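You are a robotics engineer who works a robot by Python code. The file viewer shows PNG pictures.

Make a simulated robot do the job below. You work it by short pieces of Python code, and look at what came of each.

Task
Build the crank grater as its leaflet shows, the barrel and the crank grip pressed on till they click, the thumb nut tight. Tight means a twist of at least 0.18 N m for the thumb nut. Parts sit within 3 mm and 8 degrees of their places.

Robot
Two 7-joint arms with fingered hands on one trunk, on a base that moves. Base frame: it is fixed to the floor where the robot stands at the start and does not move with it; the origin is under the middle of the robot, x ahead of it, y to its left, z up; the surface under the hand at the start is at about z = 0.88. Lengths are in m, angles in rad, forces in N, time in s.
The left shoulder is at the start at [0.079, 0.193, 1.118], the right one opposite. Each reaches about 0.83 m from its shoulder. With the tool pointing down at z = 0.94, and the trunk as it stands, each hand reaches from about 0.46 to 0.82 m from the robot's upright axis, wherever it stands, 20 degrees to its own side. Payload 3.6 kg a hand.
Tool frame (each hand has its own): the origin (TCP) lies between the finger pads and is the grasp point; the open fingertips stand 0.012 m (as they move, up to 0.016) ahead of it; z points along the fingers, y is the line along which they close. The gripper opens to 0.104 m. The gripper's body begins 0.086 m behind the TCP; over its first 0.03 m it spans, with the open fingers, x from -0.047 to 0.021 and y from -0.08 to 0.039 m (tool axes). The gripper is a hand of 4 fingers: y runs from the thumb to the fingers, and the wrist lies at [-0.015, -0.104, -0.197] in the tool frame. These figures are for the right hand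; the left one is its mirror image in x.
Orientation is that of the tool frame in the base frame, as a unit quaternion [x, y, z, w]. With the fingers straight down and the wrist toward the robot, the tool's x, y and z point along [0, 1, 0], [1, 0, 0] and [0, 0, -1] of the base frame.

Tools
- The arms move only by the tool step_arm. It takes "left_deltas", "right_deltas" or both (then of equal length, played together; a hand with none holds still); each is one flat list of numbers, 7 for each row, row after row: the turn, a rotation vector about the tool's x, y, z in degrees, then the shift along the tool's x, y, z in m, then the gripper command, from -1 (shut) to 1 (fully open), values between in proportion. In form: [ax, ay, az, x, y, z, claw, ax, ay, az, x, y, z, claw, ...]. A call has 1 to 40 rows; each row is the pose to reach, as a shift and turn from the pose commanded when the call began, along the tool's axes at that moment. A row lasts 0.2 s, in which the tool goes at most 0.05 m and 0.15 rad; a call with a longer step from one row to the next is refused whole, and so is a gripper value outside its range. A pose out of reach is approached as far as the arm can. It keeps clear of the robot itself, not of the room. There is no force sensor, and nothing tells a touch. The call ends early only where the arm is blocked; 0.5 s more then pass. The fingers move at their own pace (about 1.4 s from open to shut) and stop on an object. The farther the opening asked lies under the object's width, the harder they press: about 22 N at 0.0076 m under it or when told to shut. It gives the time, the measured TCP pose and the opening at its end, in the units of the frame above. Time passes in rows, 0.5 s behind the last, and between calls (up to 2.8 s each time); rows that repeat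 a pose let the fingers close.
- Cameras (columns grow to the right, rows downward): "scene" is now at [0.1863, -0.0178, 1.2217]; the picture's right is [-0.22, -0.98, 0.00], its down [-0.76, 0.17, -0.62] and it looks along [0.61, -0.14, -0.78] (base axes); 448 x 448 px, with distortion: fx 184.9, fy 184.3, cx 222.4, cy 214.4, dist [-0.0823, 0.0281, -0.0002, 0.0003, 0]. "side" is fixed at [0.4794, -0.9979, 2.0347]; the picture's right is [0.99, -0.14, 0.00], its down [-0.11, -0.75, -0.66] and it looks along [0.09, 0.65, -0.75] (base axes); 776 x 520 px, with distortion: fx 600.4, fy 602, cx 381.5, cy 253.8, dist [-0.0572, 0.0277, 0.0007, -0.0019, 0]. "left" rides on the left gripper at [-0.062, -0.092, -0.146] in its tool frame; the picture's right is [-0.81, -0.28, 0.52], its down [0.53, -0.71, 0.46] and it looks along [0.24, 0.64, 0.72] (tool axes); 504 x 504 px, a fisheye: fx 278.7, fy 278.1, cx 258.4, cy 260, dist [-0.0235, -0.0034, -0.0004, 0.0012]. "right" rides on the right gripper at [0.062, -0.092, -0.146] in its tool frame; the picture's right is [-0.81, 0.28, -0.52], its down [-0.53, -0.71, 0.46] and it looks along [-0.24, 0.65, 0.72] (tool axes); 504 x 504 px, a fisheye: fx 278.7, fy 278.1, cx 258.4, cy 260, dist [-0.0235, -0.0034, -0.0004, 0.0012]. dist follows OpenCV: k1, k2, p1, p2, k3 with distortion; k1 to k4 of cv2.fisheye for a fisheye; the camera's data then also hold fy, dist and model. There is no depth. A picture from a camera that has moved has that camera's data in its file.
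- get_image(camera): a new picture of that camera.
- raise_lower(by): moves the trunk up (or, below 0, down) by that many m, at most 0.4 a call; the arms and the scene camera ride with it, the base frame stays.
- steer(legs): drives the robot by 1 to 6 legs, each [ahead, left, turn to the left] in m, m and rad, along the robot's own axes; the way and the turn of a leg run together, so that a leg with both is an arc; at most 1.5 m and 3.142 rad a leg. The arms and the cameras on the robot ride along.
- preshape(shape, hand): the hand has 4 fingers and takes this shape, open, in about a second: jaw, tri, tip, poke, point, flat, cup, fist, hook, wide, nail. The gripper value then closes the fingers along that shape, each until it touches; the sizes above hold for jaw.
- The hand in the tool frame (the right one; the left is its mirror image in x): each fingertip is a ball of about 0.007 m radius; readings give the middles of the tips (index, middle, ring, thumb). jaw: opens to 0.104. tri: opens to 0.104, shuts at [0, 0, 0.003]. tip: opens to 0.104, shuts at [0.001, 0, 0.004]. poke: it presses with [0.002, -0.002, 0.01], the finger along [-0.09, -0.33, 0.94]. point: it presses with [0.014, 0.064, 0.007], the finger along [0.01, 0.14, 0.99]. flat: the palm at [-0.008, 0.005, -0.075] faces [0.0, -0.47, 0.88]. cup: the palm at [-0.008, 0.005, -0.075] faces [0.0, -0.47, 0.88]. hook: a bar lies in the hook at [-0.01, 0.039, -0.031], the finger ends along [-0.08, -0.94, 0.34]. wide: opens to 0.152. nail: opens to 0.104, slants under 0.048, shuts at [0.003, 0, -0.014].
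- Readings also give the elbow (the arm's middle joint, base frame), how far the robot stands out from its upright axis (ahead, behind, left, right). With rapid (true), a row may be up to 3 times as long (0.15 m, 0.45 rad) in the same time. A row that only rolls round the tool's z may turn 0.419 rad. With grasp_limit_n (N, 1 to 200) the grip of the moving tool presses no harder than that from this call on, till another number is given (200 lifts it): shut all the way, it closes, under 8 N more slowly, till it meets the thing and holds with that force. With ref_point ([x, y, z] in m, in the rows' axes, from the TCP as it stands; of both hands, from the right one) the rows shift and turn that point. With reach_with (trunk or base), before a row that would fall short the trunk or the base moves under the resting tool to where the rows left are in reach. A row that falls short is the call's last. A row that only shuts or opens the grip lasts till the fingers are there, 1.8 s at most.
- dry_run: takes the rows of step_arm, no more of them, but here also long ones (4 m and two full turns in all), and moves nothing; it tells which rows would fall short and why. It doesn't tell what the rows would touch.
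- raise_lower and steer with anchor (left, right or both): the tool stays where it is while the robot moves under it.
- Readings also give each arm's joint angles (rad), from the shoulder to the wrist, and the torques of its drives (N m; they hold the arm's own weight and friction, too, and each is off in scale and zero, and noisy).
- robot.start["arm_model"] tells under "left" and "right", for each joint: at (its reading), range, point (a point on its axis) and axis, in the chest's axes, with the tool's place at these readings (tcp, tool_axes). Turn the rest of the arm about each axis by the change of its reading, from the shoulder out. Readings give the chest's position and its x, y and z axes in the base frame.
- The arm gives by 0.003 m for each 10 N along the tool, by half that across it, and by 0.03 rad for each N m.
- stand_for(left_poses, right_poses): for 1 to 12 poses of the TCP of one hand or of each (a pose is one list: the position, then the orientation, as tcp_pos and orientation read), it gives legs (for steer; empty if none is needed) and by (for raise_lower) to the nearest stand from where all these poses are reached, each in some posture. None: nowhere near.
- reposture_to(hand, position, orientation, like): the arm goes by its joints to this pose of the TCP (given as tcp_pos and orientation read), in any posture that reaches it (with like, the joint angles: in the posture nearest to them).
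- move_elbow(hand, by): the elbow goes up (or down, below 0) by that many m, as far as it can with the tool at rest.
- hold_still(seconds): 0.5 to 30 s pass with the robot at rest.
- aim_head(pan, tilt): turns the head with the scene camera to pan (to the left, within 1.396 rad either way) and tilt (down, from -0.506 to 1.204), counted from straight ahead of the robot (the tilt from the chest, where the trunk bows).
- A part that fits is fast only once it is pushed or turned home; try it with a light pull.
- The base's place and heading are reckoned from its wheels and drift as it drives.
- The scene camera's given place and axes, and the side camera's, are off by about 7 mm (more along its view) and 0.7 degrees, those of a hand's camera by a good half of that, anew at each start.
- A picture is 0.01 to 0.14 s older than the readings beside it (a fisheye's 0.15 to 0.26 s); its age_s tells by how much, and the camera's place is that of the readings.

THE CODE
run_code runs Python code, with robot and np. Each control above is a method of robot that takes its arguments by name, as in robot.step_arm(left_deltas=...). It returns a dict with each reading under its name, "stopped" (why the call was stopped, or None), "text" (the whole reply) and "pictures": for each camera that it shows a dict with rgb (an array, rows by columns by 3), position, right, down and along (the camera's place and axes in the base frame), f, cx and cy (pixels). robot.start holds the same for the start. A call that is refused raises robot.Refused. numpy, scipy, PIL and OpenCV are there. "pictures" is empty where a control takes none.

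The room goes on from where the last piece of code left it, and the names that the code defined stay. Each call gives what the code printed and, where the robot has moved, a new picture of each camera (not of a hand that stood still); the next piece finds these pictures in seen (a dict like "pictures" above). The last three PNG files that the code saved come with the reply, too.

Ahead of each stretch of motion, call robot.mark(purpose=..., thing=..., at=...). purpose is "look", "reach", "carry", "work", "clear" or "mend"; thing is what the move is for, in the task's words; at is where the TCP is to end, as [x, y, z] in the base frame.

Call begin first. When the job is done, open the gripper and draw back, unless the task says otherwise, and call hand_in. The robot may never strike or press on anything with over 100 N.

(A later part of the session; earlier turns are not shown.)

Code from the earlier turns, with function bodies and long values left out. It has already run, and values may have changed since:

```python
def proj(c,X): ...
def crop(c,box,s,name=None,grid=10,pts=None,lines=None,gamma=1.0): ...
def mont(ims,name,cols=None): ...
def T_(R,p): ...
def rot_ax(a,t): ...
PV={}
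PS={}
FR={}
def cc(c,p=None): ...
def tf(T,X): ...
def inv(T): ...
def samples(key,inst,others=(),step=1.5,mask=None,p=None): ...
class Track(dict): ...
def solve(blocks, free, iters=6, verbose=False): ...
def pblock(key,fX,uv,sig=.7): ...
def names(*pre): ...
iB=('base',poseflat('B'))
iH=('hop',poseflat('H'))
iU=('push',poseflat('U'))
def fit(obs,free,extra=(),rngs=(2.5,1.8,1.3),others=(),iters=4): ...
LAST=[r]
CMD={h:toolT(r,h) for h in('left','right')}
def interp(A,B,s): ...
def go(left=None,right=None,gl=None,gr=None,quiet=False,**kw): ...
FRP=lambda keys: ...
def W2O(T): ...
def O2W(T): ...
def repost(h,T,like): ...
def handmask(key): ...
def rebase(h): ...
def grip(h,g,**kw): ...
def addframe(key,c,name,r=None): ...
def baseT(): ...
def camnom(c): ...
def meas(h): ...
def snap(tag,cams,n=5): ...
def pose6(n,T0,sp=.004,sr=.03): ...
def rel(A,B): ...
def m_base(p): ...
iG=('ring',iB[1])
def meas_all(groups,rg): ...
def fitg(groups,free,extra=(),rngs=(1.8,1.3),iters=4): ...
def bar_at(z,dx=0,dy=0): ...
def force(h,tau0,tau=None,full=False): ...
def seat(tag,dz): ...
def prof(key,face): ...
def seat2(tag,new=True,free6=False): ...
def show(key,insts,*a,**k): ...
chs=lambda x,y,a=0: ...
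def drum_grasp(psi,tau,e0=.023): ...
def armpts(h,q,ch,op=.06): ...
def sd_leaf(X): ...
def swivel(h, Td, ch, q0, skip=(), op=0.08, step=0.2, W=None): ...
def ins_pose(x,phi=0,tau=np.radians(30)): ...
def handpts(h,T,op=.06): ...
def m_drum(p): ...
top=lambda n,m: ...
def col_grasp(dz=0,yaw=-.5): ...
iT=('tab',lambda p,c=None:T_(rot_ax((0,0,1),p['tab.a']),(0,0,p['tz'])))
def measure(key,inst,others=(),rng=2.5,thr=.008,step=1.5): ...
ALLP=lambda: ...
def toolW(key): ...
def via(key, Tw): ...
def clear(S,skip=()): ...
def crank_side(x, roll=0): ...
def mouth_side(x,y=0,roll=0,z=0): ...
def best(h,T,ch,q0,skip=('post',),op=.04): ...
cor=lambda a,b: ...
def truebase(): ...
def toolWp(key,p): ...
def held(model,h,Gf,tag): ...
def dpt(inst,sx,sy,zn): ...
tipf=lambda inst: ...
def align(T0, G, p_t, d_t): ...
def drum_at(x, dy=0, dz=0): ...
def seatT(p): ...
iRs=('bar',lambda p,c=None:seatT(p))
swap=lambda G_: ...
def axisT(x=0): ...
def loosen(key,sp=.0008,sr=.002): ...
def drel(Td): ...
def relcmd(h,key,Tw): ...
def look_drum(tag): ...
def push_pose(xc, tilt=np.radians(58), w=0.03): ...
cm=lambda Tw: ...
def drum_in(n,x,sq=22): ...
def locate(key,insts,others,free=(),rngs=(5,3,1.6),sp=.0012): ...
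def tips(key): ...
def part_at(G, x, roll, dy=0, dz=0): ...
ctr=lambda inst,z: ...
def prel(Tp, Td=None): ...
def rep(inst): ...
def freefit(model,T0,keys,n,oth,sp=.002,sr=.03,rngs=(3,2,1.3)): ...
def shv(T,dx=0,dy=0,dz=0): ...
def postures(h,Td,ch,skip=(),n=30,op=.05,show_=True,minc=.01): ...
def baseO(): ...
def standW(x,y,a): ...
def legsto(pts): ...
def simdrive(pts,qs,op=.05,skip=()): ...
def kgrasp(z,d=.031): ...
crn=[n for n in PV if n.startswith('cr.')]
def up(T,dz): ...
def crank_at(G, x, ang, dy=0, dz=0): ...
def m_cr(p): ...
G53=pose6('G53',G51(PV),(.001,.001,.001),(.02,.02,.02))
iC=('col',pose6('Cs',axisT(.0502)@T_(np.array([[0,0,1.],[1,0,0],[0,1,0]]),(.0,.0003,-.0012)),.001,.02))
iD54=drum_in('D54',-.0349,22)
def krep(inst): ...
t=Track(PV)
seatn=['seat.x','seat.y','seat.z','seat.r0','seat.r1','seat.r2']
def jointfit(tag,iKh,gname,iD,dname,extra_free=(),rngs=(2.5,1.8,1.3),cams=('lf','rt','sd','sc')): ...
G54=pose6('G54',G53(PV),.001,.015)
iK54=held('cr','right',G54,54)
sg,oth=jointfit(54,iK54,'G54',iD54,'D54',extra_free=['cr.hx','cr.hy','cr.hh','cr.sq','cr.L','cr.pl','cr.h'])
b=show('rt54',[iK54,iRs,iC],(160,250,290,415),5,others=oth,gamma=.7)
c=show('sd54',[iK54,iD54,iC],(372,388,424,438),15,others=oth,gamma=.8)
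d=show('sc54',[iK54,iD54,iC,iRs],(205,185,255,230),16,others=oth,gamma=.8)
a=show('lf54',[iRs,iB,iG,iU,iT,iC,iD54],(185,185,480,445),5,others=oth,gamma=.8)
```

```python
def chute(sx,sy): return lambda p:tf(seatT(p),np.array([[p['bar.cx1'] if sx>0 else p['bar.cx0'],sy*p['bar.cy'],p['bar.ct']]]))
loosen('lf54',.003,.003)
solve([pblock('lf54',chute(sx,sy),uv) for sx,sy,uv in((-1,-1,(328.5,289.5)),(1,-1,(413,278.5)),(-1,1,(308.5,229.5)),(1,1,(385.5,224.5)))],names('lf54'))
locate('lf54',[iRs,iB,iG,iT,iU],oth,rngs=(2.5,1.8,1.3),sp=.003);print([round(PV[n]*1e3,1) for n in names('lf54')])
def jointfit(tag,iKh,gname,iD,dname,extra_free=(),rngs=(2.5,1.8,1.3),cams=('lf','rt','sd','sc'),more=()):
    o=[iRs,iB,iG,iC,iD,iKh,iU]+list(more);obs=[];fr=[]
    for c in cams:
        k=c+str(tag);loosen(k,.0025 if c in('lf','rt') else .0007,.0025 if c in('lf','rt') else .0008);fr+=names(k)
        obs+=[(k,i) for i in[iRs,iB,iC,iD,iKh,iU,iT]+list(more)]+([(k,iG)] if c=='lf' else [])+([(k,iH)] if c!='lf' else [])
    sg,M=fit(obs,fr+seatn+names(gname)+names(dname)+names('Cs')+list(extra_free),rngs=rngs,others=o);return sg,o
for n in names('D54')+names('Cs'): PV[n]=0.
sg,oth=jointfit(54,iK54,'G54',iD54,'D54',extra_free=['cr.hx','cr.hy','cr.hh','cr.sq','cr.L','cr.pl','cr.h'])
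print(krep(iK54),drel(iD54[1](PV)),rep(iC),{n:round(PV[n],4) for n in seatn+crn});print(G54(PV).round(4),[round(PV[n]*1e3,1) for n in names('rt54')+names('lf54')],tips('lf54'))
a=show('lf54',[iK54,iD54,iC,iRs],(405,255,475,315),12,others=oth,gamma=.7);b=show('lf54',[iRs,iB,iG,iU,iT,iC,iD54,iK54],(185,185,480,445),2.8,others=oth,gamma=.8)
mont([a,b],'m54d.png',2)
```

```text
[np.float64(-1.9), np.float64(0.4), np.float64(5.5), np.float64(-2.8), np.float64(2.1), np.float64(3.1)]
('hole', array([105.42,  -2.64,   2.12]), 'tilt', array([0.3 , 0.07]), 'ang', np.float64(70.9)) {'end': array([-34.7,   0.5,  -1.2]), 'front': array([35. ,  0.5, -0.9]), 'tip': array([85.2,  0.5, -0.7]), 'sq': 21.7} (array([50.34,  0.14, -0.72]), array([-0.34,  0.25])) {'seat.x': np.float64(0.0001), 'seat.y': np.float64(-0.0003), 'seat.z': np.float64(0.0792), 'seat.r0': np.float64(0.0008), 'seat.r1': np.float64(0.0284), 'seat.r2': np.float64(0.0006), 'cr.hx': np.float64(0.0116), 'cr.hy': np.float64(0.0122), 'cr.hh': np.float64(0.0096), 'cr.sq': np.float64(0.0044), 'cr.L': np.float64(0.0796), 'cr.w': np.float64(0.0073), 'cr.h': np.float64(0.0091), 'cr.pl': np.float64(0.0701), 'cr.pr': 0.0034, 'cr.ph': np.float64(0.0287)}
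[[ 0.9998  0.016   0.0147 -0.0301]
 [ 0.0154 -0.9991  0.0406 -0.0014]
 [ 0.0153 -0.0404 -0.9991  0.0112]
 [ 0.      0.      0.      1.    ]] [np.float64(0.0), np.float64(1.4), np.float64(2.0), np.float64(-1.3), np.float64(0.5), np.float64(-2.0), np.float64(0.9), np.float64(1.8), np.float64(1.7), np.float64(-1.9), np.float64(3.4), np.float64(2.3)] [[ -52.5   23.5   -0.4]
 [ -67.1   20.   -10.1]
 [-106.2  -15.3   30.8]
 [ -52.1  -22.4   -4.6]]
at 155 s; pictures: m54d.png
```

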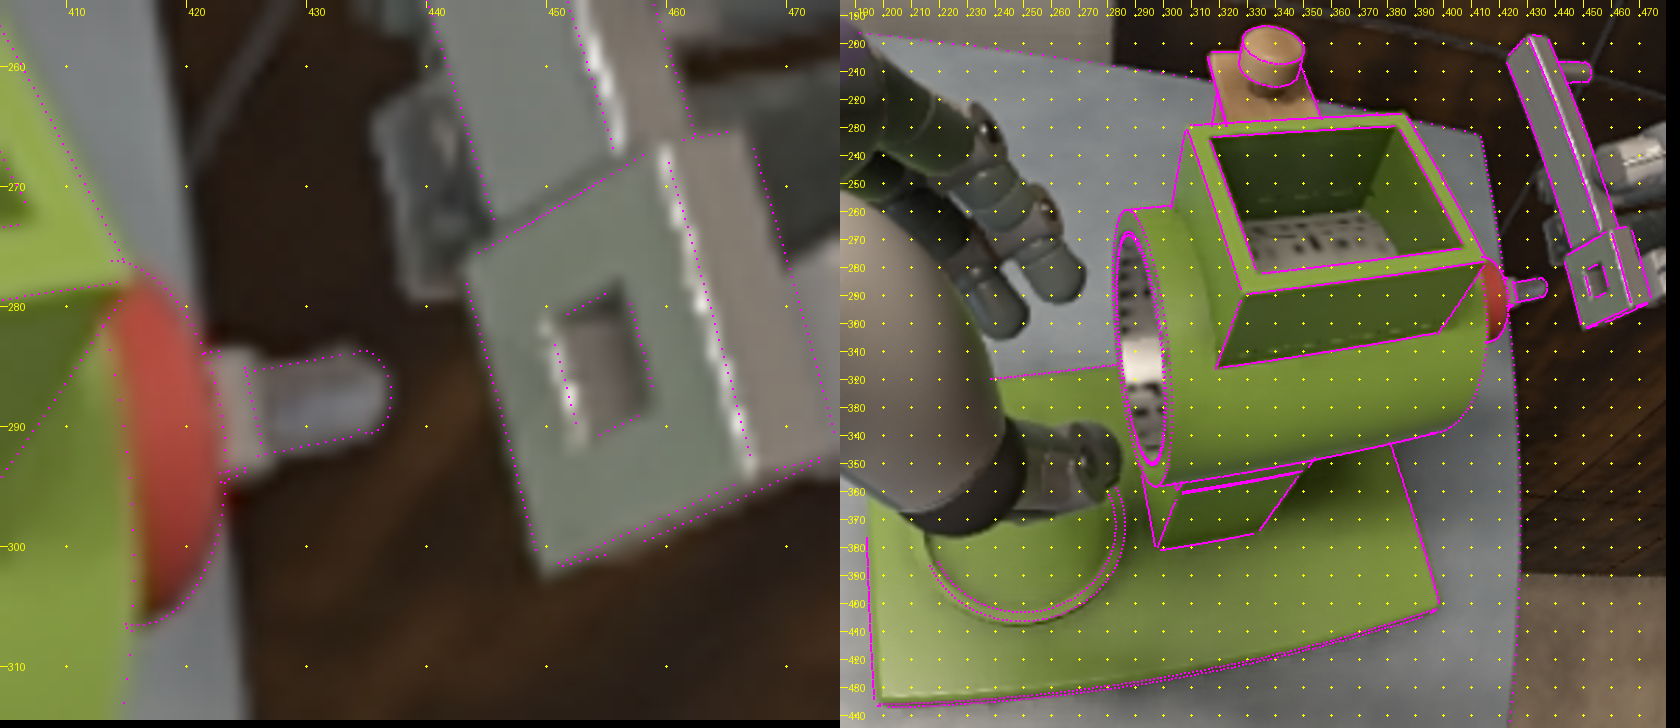

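```python
print('meas-cmd',(inv(CMD['right'])@FR['rt54']['tool']['right'])[:3,3]*1e3,(inv(CMD['left'])@FR['lf54']['tool']['left'])[:3,3]*1e3)
Gk=G54(PV);AN=np.radians(68.3)
TR=via('rt54',crank_at(Gk,.089,AN,.0005,-.0007));TL=shv(CMD['left'],.0112,-.0005,.002)
tauL0=np.array(LAST[0]['left_joint torques']);tau0=np.array(LAST[0]['right_joint torques'])
ss=(.25,.55,.8,.93,1)
go(left=[interp(CMD['left'],TL,s) for s in ss],right=[interp(CMD['right'],TR,s) for s in ss]);print(force('left',tauL0),force('right',tau0))
def inherit(tag,old,cams=('lf','rt','sd','sc')):
    for c in cams:
        for a,b in zip(sorted(names(c+str(tag))),sorted(names(c+str(old)))): PV[a]=PV[b]
snap(55,['left','right','scene','side'],n=7);inherit(55,54)
for n in seatn: PS[n]=(PV[n],.0003 if n[5]!='r' else .005)
G55=pose6('G55',G54(PV),.0003,.005);iK55=held('cr','right',G55,55);iD55=('drum',pose6('D55',iD54[1](PV),.0005,(.004,.004,.04)))
sg,oth=jointfit(55,iK55,'G55',iD55,'D55')
print(krep(iK55),drel(iD55[1](PV)),rep(iC),{n:round(PV[n],4) for n in seatn},tips('lf55'))
print('meas-cmd',(inv(CMD['right'])@FR['rt55']['tool']['right'])[:3,3]*1e3,[round(PV[n]*1e3,1) for n in names('rt55')+names('lf55')])
a=show('lf55',[iK55,iD55,iC,iRs],(385,255,455,315),12,others=oth,gamma=.7);b=show('sd55',[iK55,iD55,iC],(372,388,424,438),15,others=oth,gamma=.8)
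mont([a,b],'m55.png',2)
```

```text
meas-cmd [-0.9301 -2.292   1.2074] [ 2.7627 -2.2288 -0.5819]
left t 156.7 pos [0.5317, -0.3794, 1.0186] off(tool,mm) [ 3.   1.7 -1.3] deg [-0.16  0.13 -0.44] w 0.0311 q [1.508, 0.874, -1.023, 1.644, 1.187, -0.96, 0.916] elb [0.0972, -0.3136, 1.1373] chest [0.0972, -0.7829, 1.2286]
right t 156.7 pos [0.6094, -0.5065, 1.0254] off(tool,mm) [ 0.  -1.5  1.4] deg [ 0.04 -0.23  0.16] w 0.0143 q [1.461, 0.599, -1.086, 1.431, 1.63, -0.805, 2.053] elb [0.4913, -0.9694, 1.0979] chest [0.0972, -0.7829, 1.2286]
[ 2.16 -4.87 -1.05 -0.    0.16 -0.19] [ 0.75 -0.98  0.35  0.03  0.09  0.3 ]
('hole', array([87.19,  1.16,  0.63]), 'tilt', array([0.22, 0.42]), 'ang', np.float64(68.4)) {'end': array([-34.8,   1. ,  -1.2]), 'front': array([34.9,  0.9, -0.6]), 'tip': array([85. ,  0.8, -0.2]), 'sq': 21.3} (array([50.12,  1.03, -0.67]), array([-0.56,  0.64])) {'seat.x': np.float64(0.0002), 'seat.y': np.float64(-0.0002), 'seat.z': np.float64(0.0791), 'seat.r0': np.float64(0.0081), 'seat.r1': np.float64(0.0343), 'seat.r2': np.float64(0.0015)} [[-42.4  26.2   1.1]
 [-58.2  21.8  -7.8]
 [-97.4 -13.1  33.3]
 [-43.1 -20.5  -1.8]]
meas-cmd [ 0.6759 -1.3222  1.1917] [np.float64(2.3), np.float64(2.1), np.float64(1.1), np.float64(-1.6), np.float64(0.1), np.float64(-1.4), np.float64(-5.0), np.float64(1.5), np.float64(2.1), np.float64(-2.2), np.float64(2.7), np.float64(2.8)]
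at 157 s; pictures: scene, right, left, side, m55.png
```

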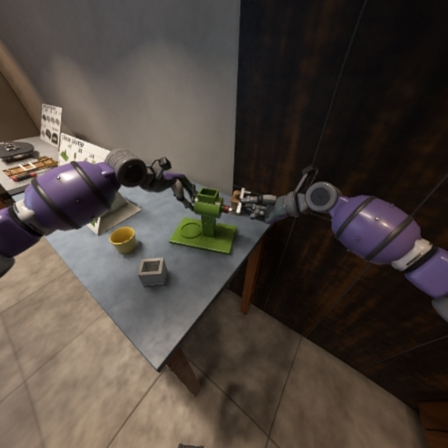

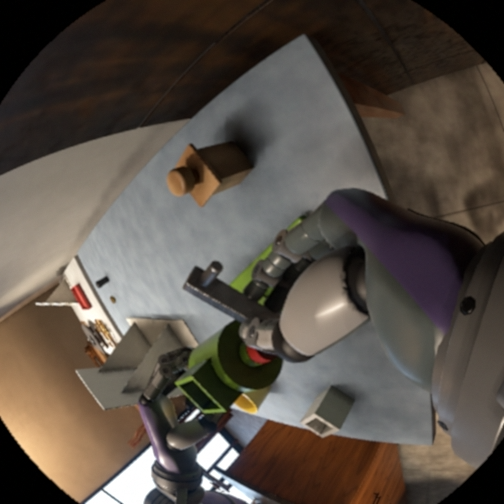

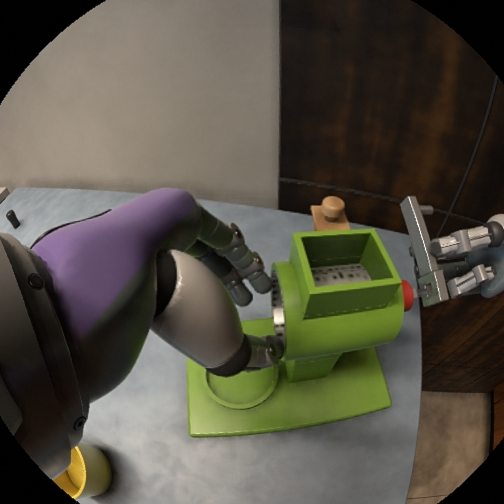

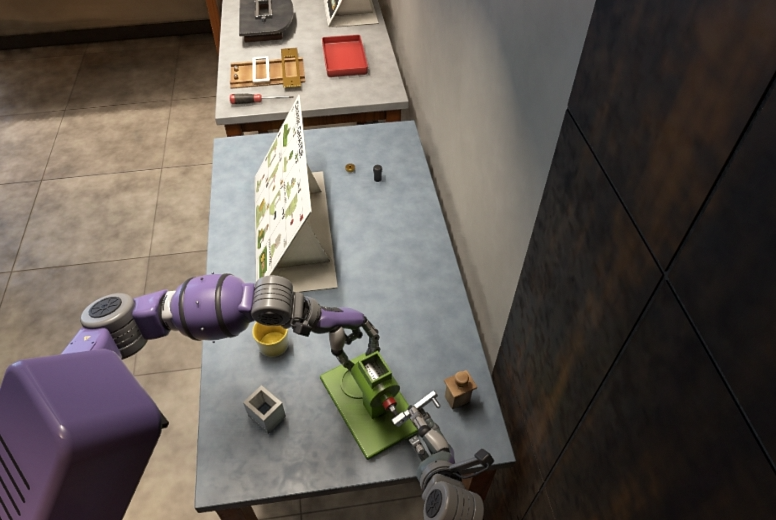

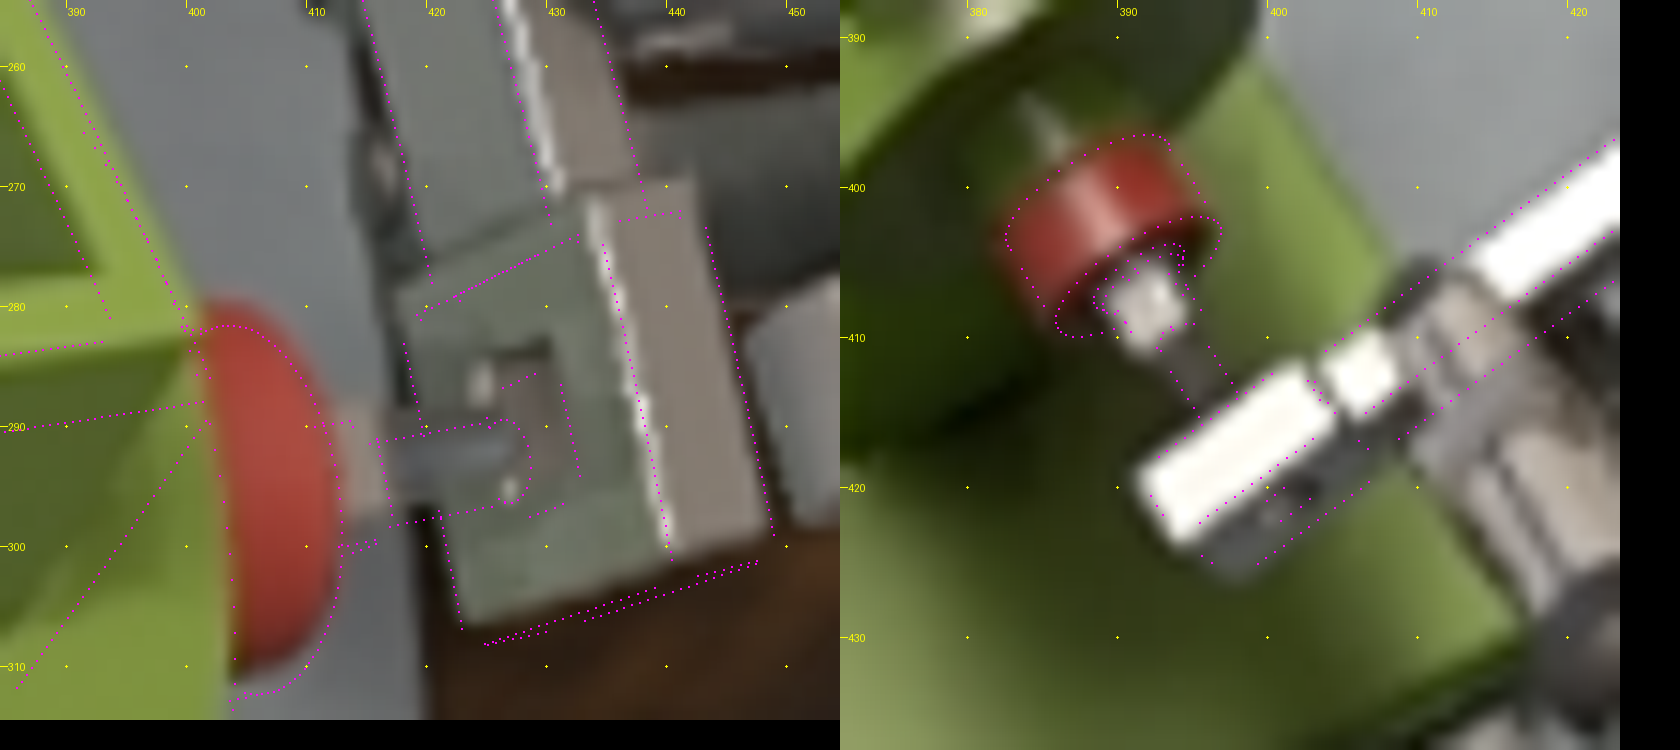

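```python
from scipy.ndimage import map_coordinates
def coarse(key,insts,others,R=8,sp=.003,verbose=True):
    g=FR[key]['g'];S=[samples(key,i,others,step=2.) for i in insts];uv=np.vstack([s[2] for s in S]);nn=np.vstack([s[3] for s in S])
    def val(P_): return np.stack([map_coordinates(g[...,c],[P_[:,1],P_[:,0]],order=1) for c in range(3)],1)
    best=(-1,0,0)
    for dx in np.arange(-R,R+.1,.75):
        for dy in np.arange(-R,R+.1,.75):
            q=uv+[dx,dy];s=np.minimum(np.linalg.norm(val(q+.6*nn)-val(q-.6*nn),axis=1),.12).mean()
            if s>best[0]: best=(s,dx,dy)
    X=tf(insts[0][1](PV,FR[key]),np.array([[0,0,.09 if insts[0] is iRs else 0]]));u0=proj(cc(key),X)[0]
    loosen(key,sp,.002);solve([pblock(key,lambda p:X,u0+best[1:],.1)],names(key))
    if verbose: print(key,'coarse',np.round(best,3))
for n in seatn: PV[n]=PS[n][0]
for n in names('G55')+names('D55'): PV[n]=0.
inherit(55,54,('lf','rt'))
coarse('lf55',[iRs],oth);coarse('rt55',[iRs,iC],oth)
locate('lf55',[iRs,iB,iG,iT,iU],oth,rngs=(2,1.5),sp=.003)
sg,oth=jointfit(55,iK55,'G55',iD55,'D55')
print(krep(iK55),drel(iD55[1](PV)),rep(iC),{n:round(PV[n],4) for n in seatn},tips('lf55'))
print([round(PV[n]*1e3,1) for n in names('rt55')+names('lf55')])
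a=show('lf55',[iK55,iD55,iC,iRs],(385,255,455,315),12,others=oth,gamma=.7);b=show('sd55',[iK55,iD55,iC],(372,388,424,438),15,others=oth,gamma=.8)
mont([a,b],'m55b.png',2)
```

```text
lf55 coarse [ 0.089  0.25  -5.   ]
rt55 coarse [ 0.106 -0.5    1.   ]
('hole', array([87.25,  1.09,  0.44]), 'tilt', array([0.13, 0.29]), 'ang', np.float64(68.0)) {'end': array([-34.5,   0.5,  -1.5]), 'front': array([35.2,  0.4, -1. ]), 'tip': array([85.3,  0.3, -0.6]), 'sq': 21.8} (array([50.26,  0.19, -0.89]), array([-0.55,  0.64])) {'seat.x': np.float64(0.0001), 'seat.y': np.float64(-0.0003), 'seat.z': np.float64(0.0794), 'seat.r0': np.float64(0.0013), 'seat.r1': np.float64(0.0327), 'seat.r2': np.float64(0.0016)} [[-42.2  24.2   0.4]
 [-58.   19.9  -8.6]
 [-97.  -15.7  32.2]
 [-42.8 -22.5  -3.1]]
[np.float64(1.8), np.float64(1.6), np.float64(2.1), np.float64(-1.7), np.float64(0.9), np.float64(-1.4), np.float64(1.8), np.float64(2.1), np.float64(0.1), np.float64(0.9), np.float64(2.1), np.float64(2.1)]
at 157 s; pictures: m55b.png
```

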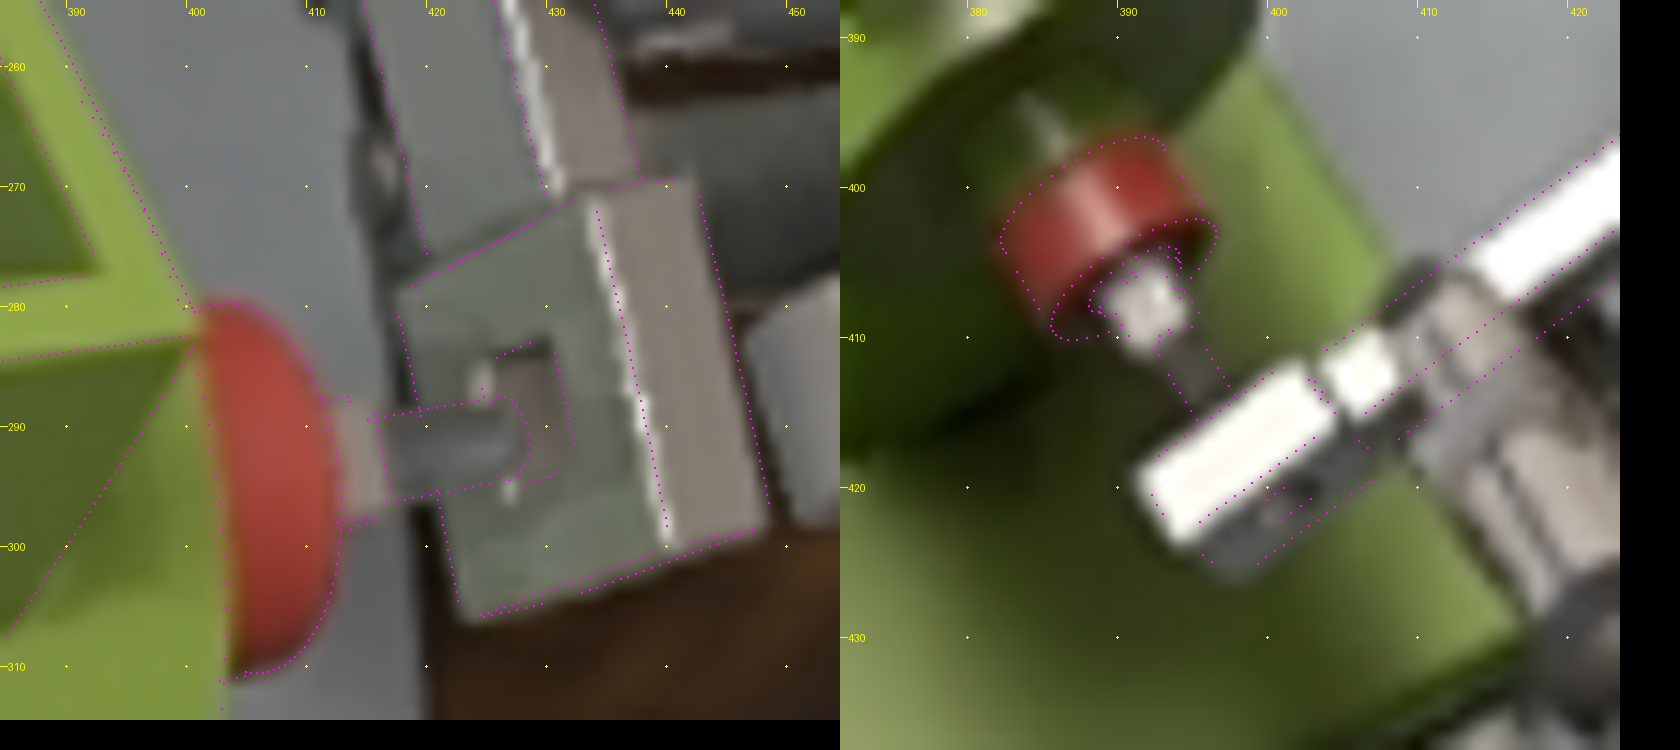

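```python
C0=CMD['right'].copy();tau0=np.array(LAST[0]['right_joint torques']);tauL0=np.array(LAST[0]['left_joint torques'])
Ps=[shv(C0,-d,-.0007,-.0009) for d in(.001,.0045,.009,.012,.0135)]
go(right=Ps);print(force('right',tau0),force('left',tauL0))
def look(tag,old,model,Gold,Dold,cams=('left','right','scene','side'),gs=(.0003,.005),ds=.04,more=()):
    snap(tag,list(cams),n=7);cs=tuple({'left':'lf','right':'rt','scene':'sc','side':'sd'}[c] for c in cams);inherit(tag,old,cs)
    for n in seatn: PS[n]=(PV[n],.0003 if n[5]!='r' else .004)
    G=pose6(f'G{tag}',Gold(PV),*gs);iKh=held(model,'right',G,tag);iD=('drum',pose6(f'D{tag}',Dold[1](PV),.0005,(.004,.004,ds)));o=[iRs,iB,iG,iC,iD,iKh,iU]+list(more)
    for k in(f'lf{tag}',f'rt{tag}'):
        if k in FR: coarse(k,[iRs],o);locate(k,[iRs,iB,iG,iT,iU],o,rngs=(2,1.5),sp=.003)
    sg,o=jointfit(tag,iKh,f'G{tag}',iD,f'D{tag}',cams=cs,more=more);print(krep(iKh),drel(iD[1](PV)),'collar',rep(iC),'seat',[round(PV[n],4) for n in seatn]);return G,iKh,iD,o
G56,iK56,iD56,oth=look(56,55,'cr',G55,iD55)
a=show('lf56',[iK56,iD56,iC,iRs],(385,255,455,315),12,others=oth,gamma=.7);b=show('sd56',[iK56,iD56,iC],(372,388,424,438),15,others=oth,gamma=.8)
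mont([a,b,crop(FR['lf56'],(385,255,455,315),12,gamma=.7),crop(FR['sd56'],(372,388,424,438),15,gamma=.8)],'m56.png',2)
```

```text
right t 158.2 pos [0.6056, -0.4948, 1.0239] off(tool,mm) [0.8 0.  0.2] deg [-0.08  0.17  0.41] w 0.0143 q [1.47, 0.567, -1.094, 1.414, 1.607, -0.799, 2.072] elb [0.4899, -0.9612, 1.0961] chest [0.0971, -0.7832, 1.2287]
[ 0.6   3.37 -0.93 -0.02 -0.07 -0.05] [ 0.32  1.29 -0.58 -0.02 -0.01  0.05]
lf56 coarse [0.092 2.5   1.   ]
rt56 coarse [ 0.108  0.25  -1.25 ]
('hole', array([74.94,  2.01, -0.15]), 'tilt', array([0.21, 0.31]), 'ang', np.float64(67.6)) {'end': array([-34.5,   0.5,  -1.6]), 'front': array([35.2,  0.4, -1. ]), 'tip': array([85.3,  0.3, -0.5]), 'sq': 21.9} collar (array([50.3 ,  0.36, -0.88]), array([-0.44,  0.75])) seat [np.float64(0.0001), np.float64(-0.0003), np.float64(0.0795), np.float64(0.0008), np.float64(0.0341), np.float64(0.0019)]
at 158 s; pictures: scene, right, left, side, m56.png
```

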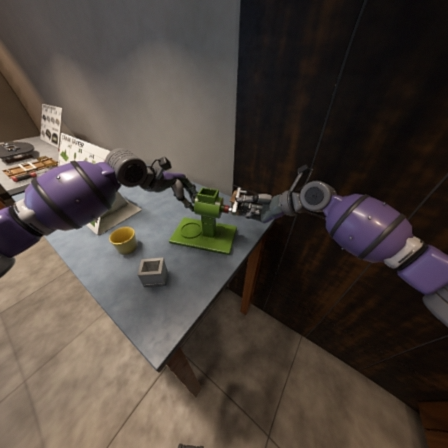

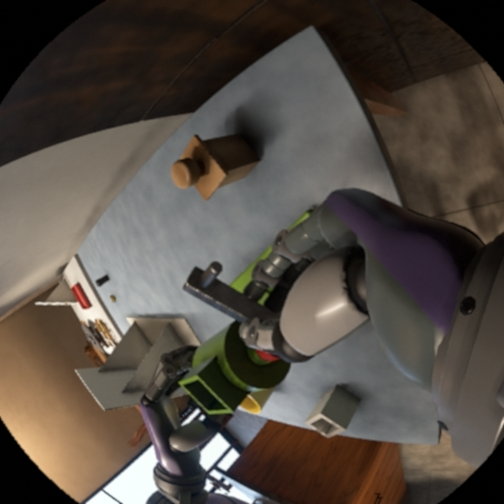

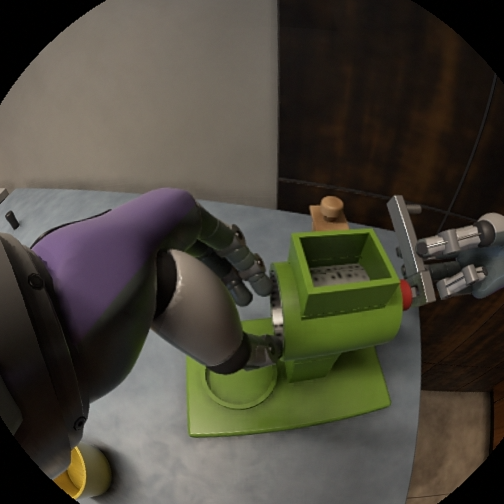

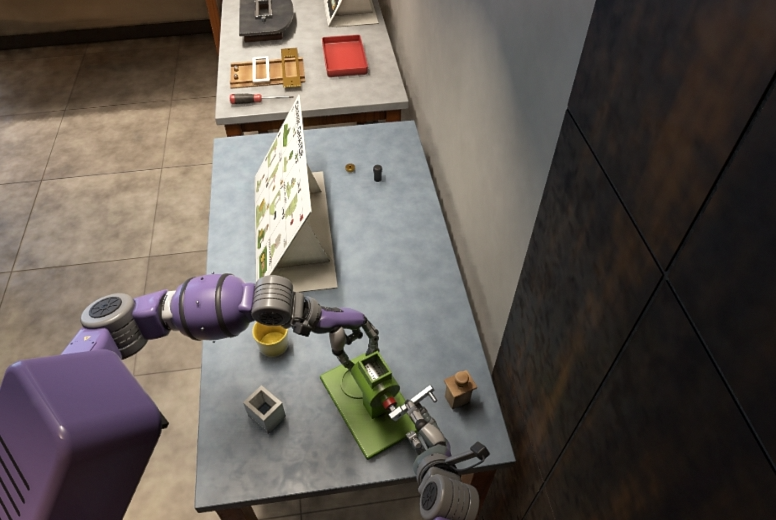

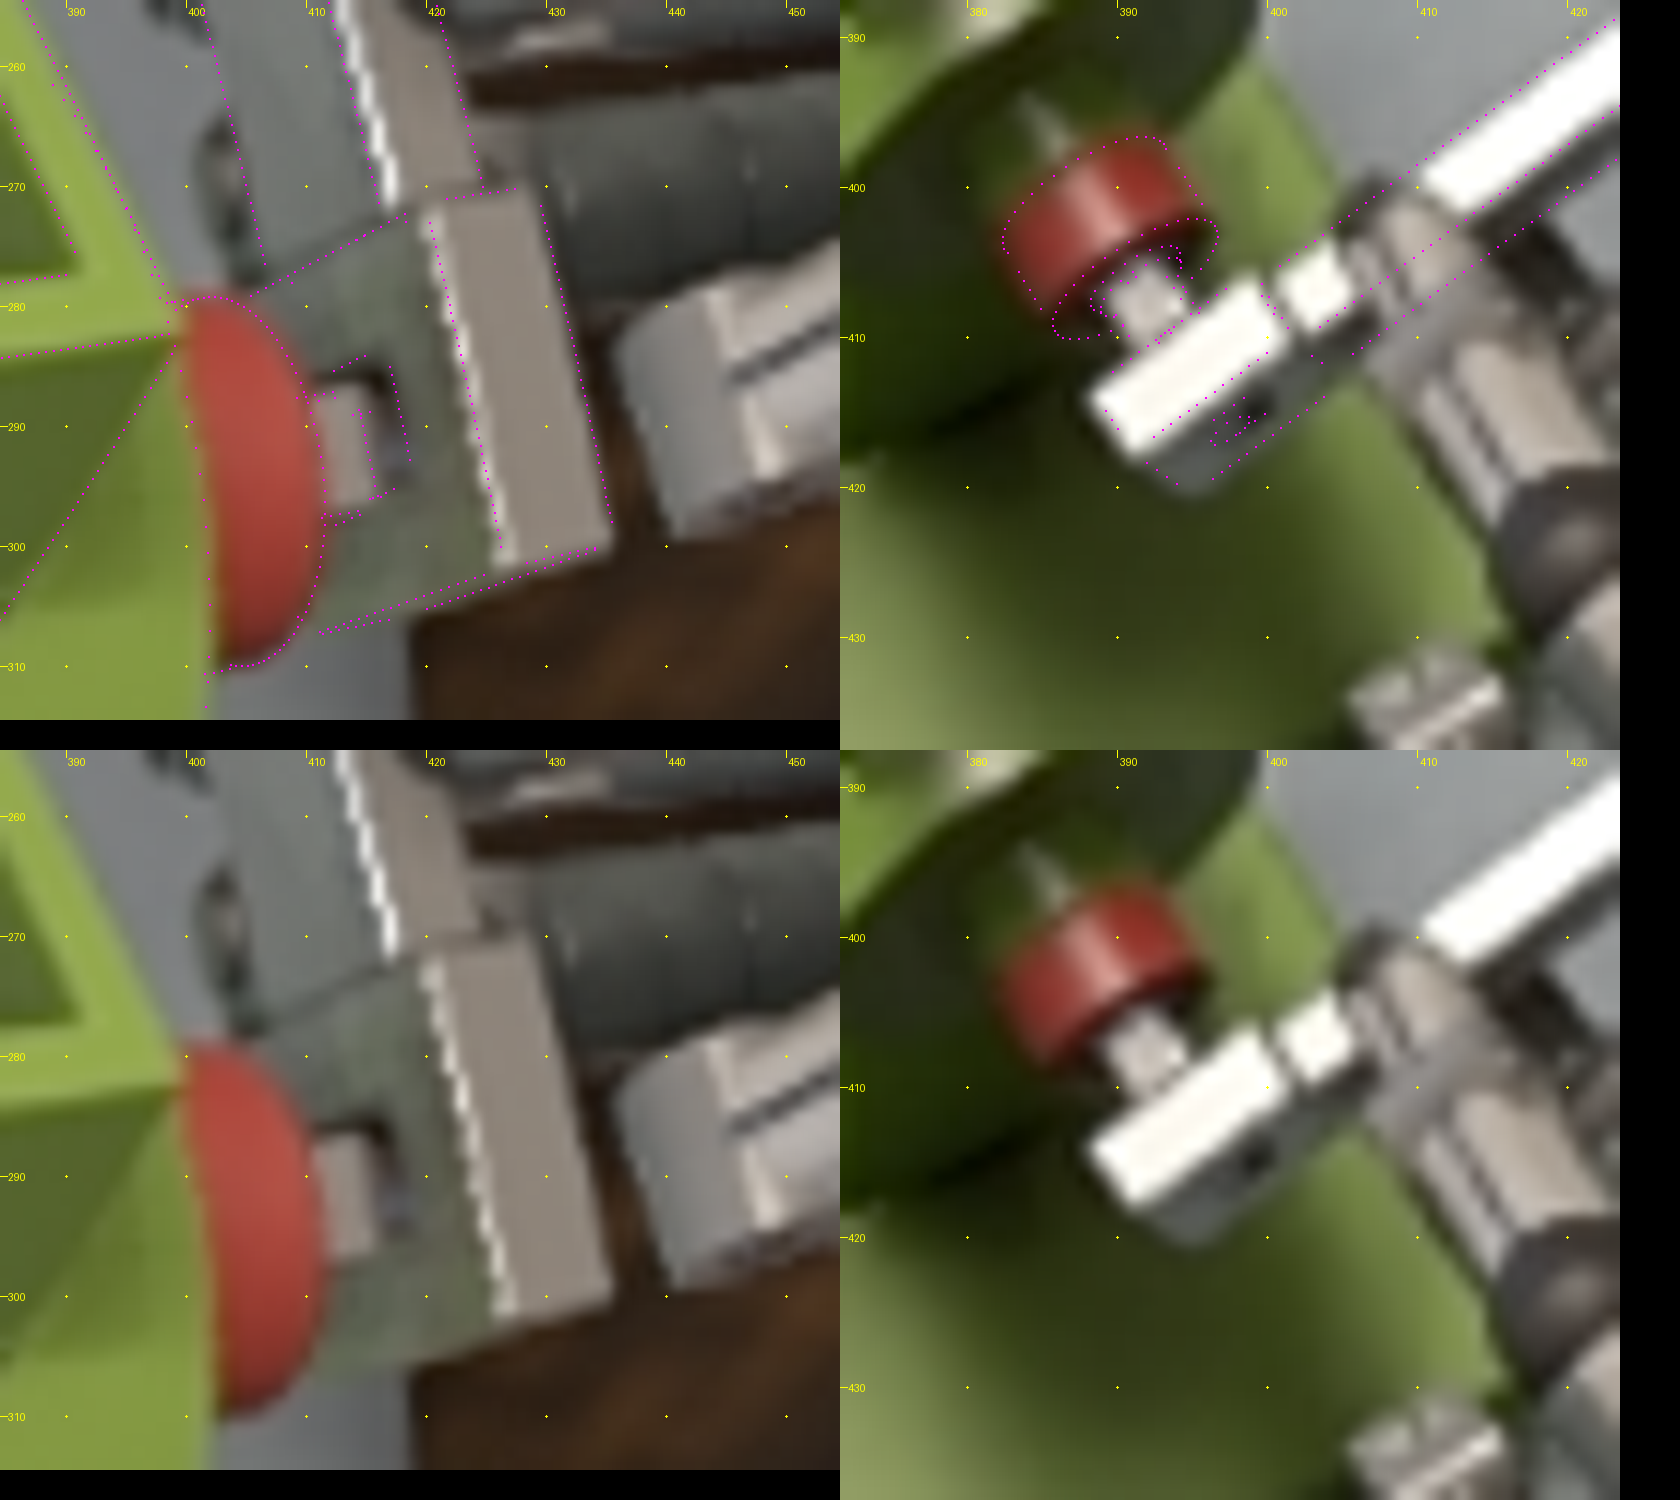

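```python
C0=CMD['right'].copy();tau0=np.array(LAST[0]['right_joint torques']);tauL0=np.array(LAST[0]['left_joint torques'])
Ps=[shv(C0,-d,-.0015,-.0003) for d in(.0003,.0015,.003,.0045,.005)]
go(right=Ps);print(force('right',tau0),force('left',tauL0))
G57,iK57,iD57,oth=look(57,56,'cr',G56,iD56,gs=(.0005,.015))
print((inv(G56(PV))@G57(PV)).round(4))
a=show('lf57',[iK57,iD57,iC,iRs],(385,255,455,315),12,others=oth,gamma=.7);b=show('sd57',[iK57,iD57,iC],(372,388,424,438),15,others=oth,gamma=.8)
mont([a,b,crop(FR['lf57'],(385,255,455,315),12,gamma=.7),crop(FR['sd57'],(372,388,424,438),15,gamma=.8)],'m57.png',2)
```

```text
right t 159.6 pos [0.6016, -0.4899, 1.024] off(tool,mm) [ 0.4 -0.4  1.2] deg [ 0.    0.08 -0.2 ] w 0.0151 q [1.464, 0.562, -1.1, 1.428, 1.587, -0.785, 2.087] elb [0.4937, -0.9582, 1.0962] chest [0.0972, -0.783, 1.2286]
[-1.77  0.53  0.73 -0.22 -0.01 -0.09] [-1.51 -1.68  1.    0.   -0.38  0.26]
lf57 coarse [ 0.089 -4.25   1.   ]
rt57 coarse [ 0.108 -0.5    0.25 ]
('hole', array([70.65, -0.39, -1.76]), 'tilt', array([2.13, 0.54]), 'ang', np.float64(67.7)) {'end': array([-34.4,   0.6,  -1.8]), 'front': array([35.3,  0.4, -1.2]), 'tip': array([85.4,  0.3, -0.7]), 'sq': 21.8} collar (array([50.35,  0.28, -1.17]), array([-0.69,  0.68])) seat [np.float64(0.0), np.float64(-0.0004), np.float64(0.0796), np.float64(0.0014), np.float64(0.0341), np.float64(0.0029)]
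[[ 0.9994  0.0094  0.0337  0.0001]
 [-0.0091  0.9999 -0.0088 -0.0004]
 [-0.0338  0.0084  0.9994  0.0004]
 [ 0.      0.      0.      1.    ]]
at 160 s; pictures: scene, right, side, m57.png
```

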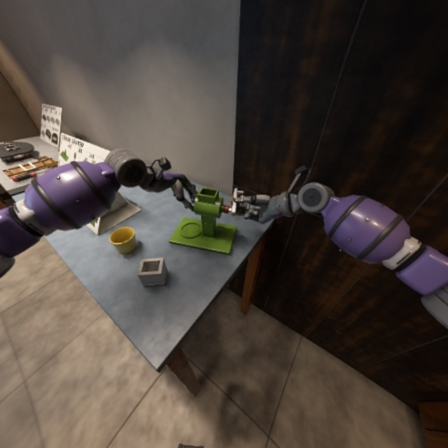

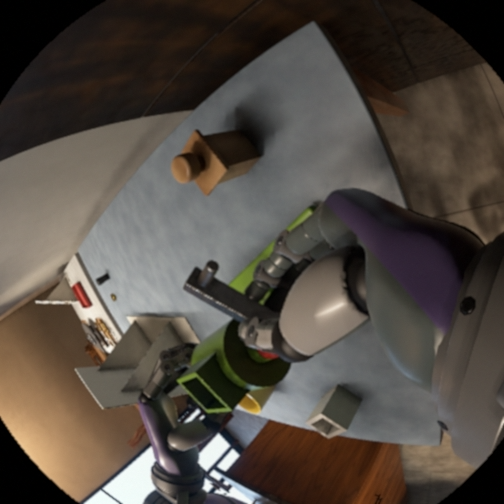

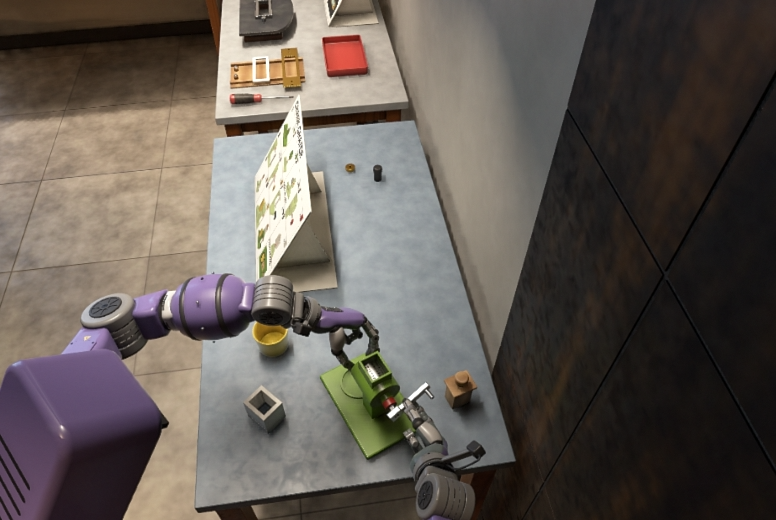

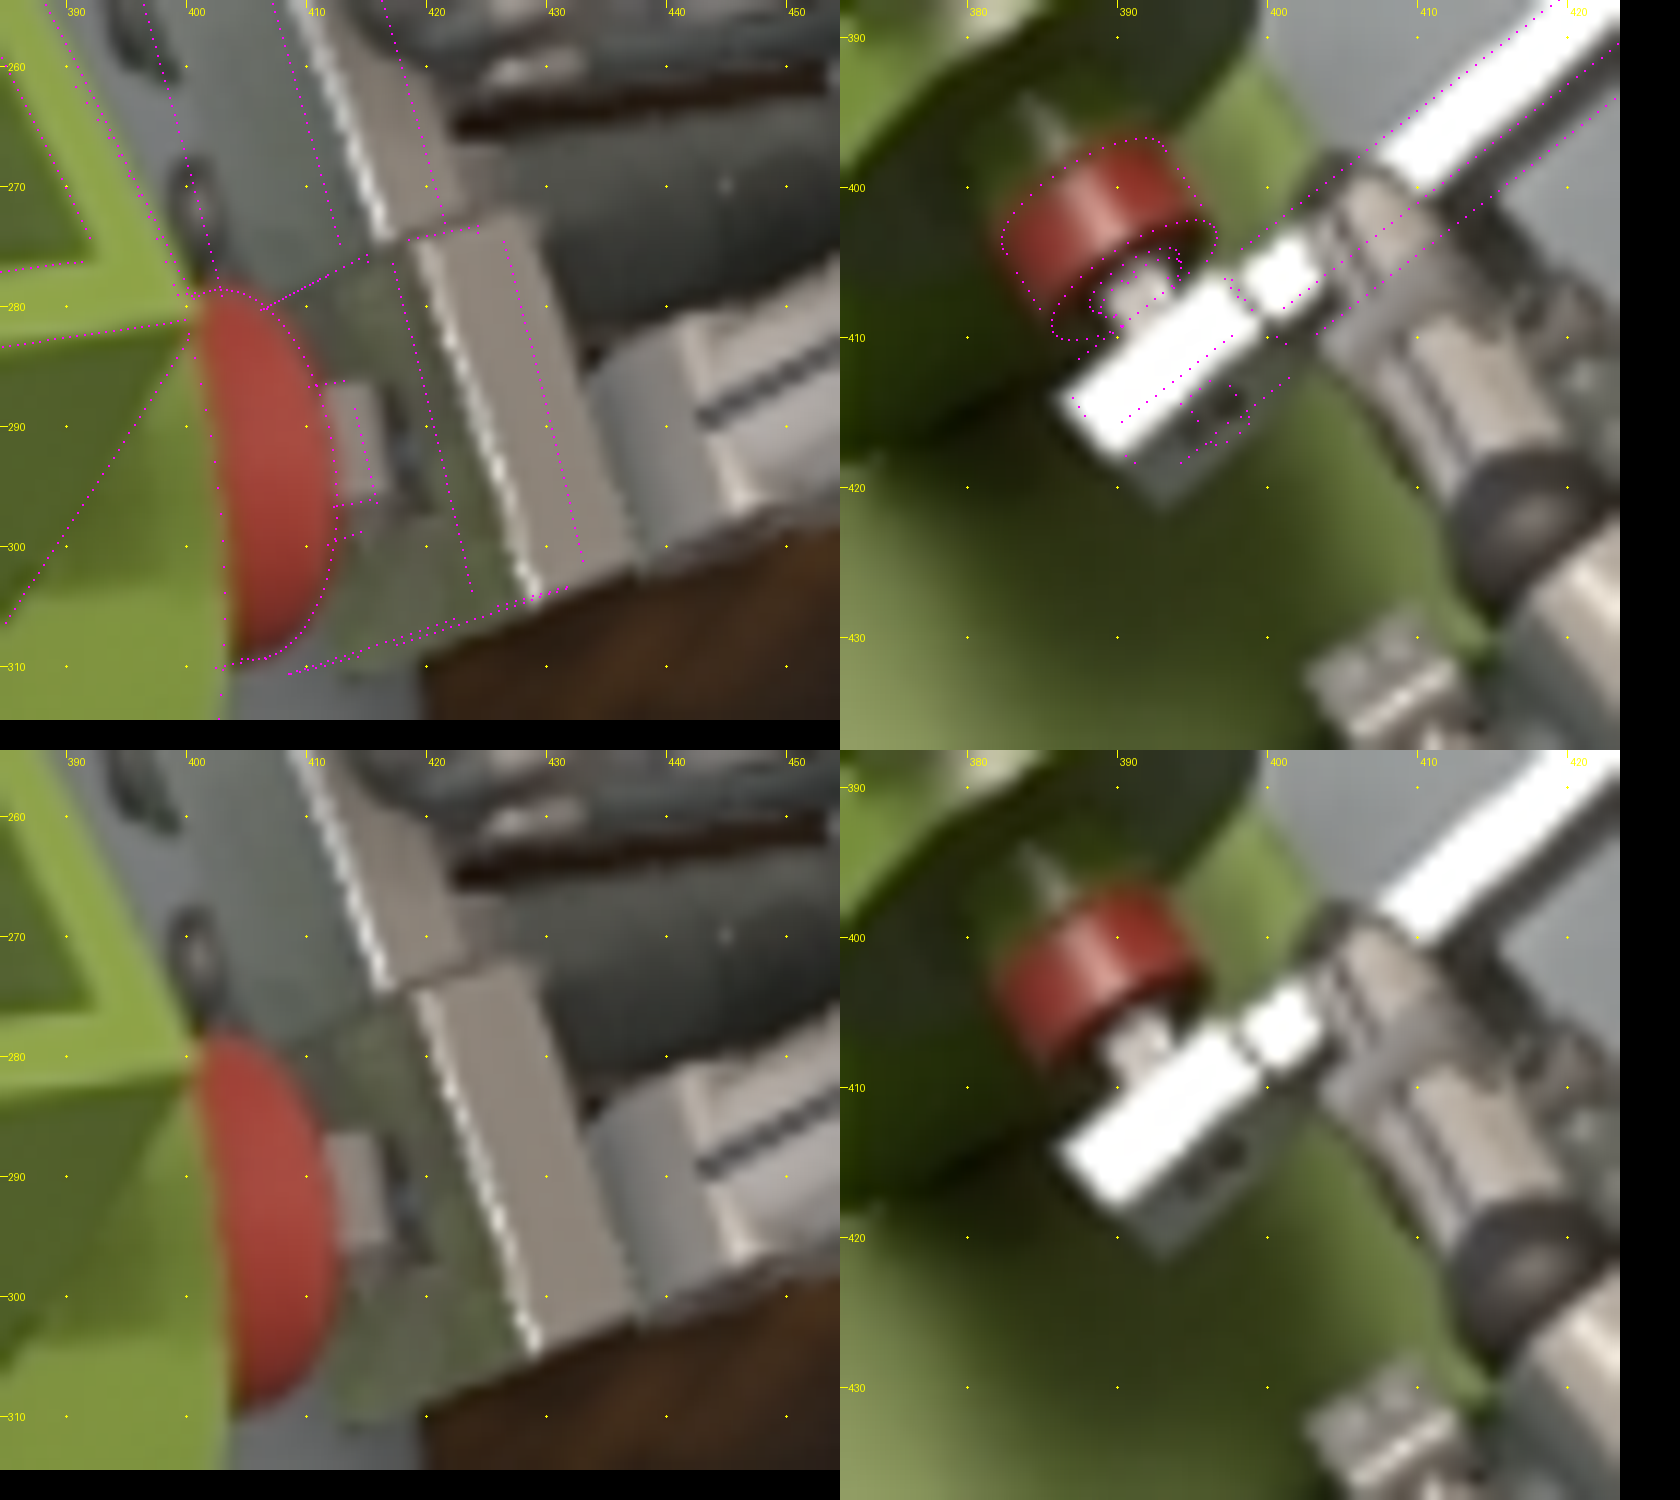

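```python
Gi=G56(PV)@T_(np.eye(3),(.03,0,.007))@T_(rot_ax((0,1,0),.11),(0,0,0))@T_(np.eye(3),(-.03,0,-.007))
G57=pose6('G57b',Gi,.0012,.04);iK57=held('cr','right',G57,57);oth=[iRs,iB,iG,iC,iD57,iK57,iU]
sg,M=fit([(k,iK57) for k in('lf57','rt57','sd57','sc57')],names('G57b'),rngs=(4,3,2,1.4),others=oth)
sg,oth=jointfit(57,iK57,'G57b',iD57,'D57',rngs=(1.8,1.3))
print(krep(iK57),drel(iD57[1](PV)));print((inv(G56(PV))@G57(PV)).round(4));print(LAST[0]['right_fingertips'])
print('tips in crank frame',(tf(inv(G57(PV)),np.array(LAST[0]['right_fingertips']))*1e3).round(1))
print('tool',(inv(axisT())@toolW('rt57'))[:3,3]*1e3,(inv(axisT())@toolW('rt56'))[:3,3]*1e3)
a=show('lf57',[iK57,iD57,iC,iRs],(375,190,465,315),6.5,others=oth,gamma=.7);b=show('sd57',[iK57,iD57,iC],(375,375,445,430),12,others=oth,gamma=.8)
mont([a,b,show('rt57',[iK57],(170,245,300,360),6),crop(FR['rt56'],(170,245,300,360),6)],'m57b.png',2)
```

```text
('hole', array([73.51, -1.46, -1.1 ]), 'tilt', array([5.51, 2.24]), 'ang', np.float64(69.5)) {'end': array([-34.4,   0.5,  -1.8]), 'front': array([35.3,  0.3, -1.1]), 'tip': array([85.4,  0.2, -0.6]), 'sq': 21.9}
[[ 0.9942  0.0396  0.0998 -0.0006]
 [-0.0393  0.9992 -0.0044  0.0006]
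 [-0.0999  0.0005  0.995   0.0034]
 [ 0.      0.      0.      1.    ]]
[[0.0083, 0.0126, 0.0039], [-0.0085, 0.0125, 0.0028], [-0.0253, -0.004, -0.0654], [0.0016, -0.0122, 0.0032]]
tips in crank frame [[ 38.4 -13.    9.4]
 [ 21.6 -13.5   8.5]
 [ -3.8   5.2  73.4]
 [ 30.9  11.5   8.1]]
tool [82.0857 27.2012  9.0026] [86.8899 29.9875 10.0727]
at 160 s; pictures: m57b.png
```

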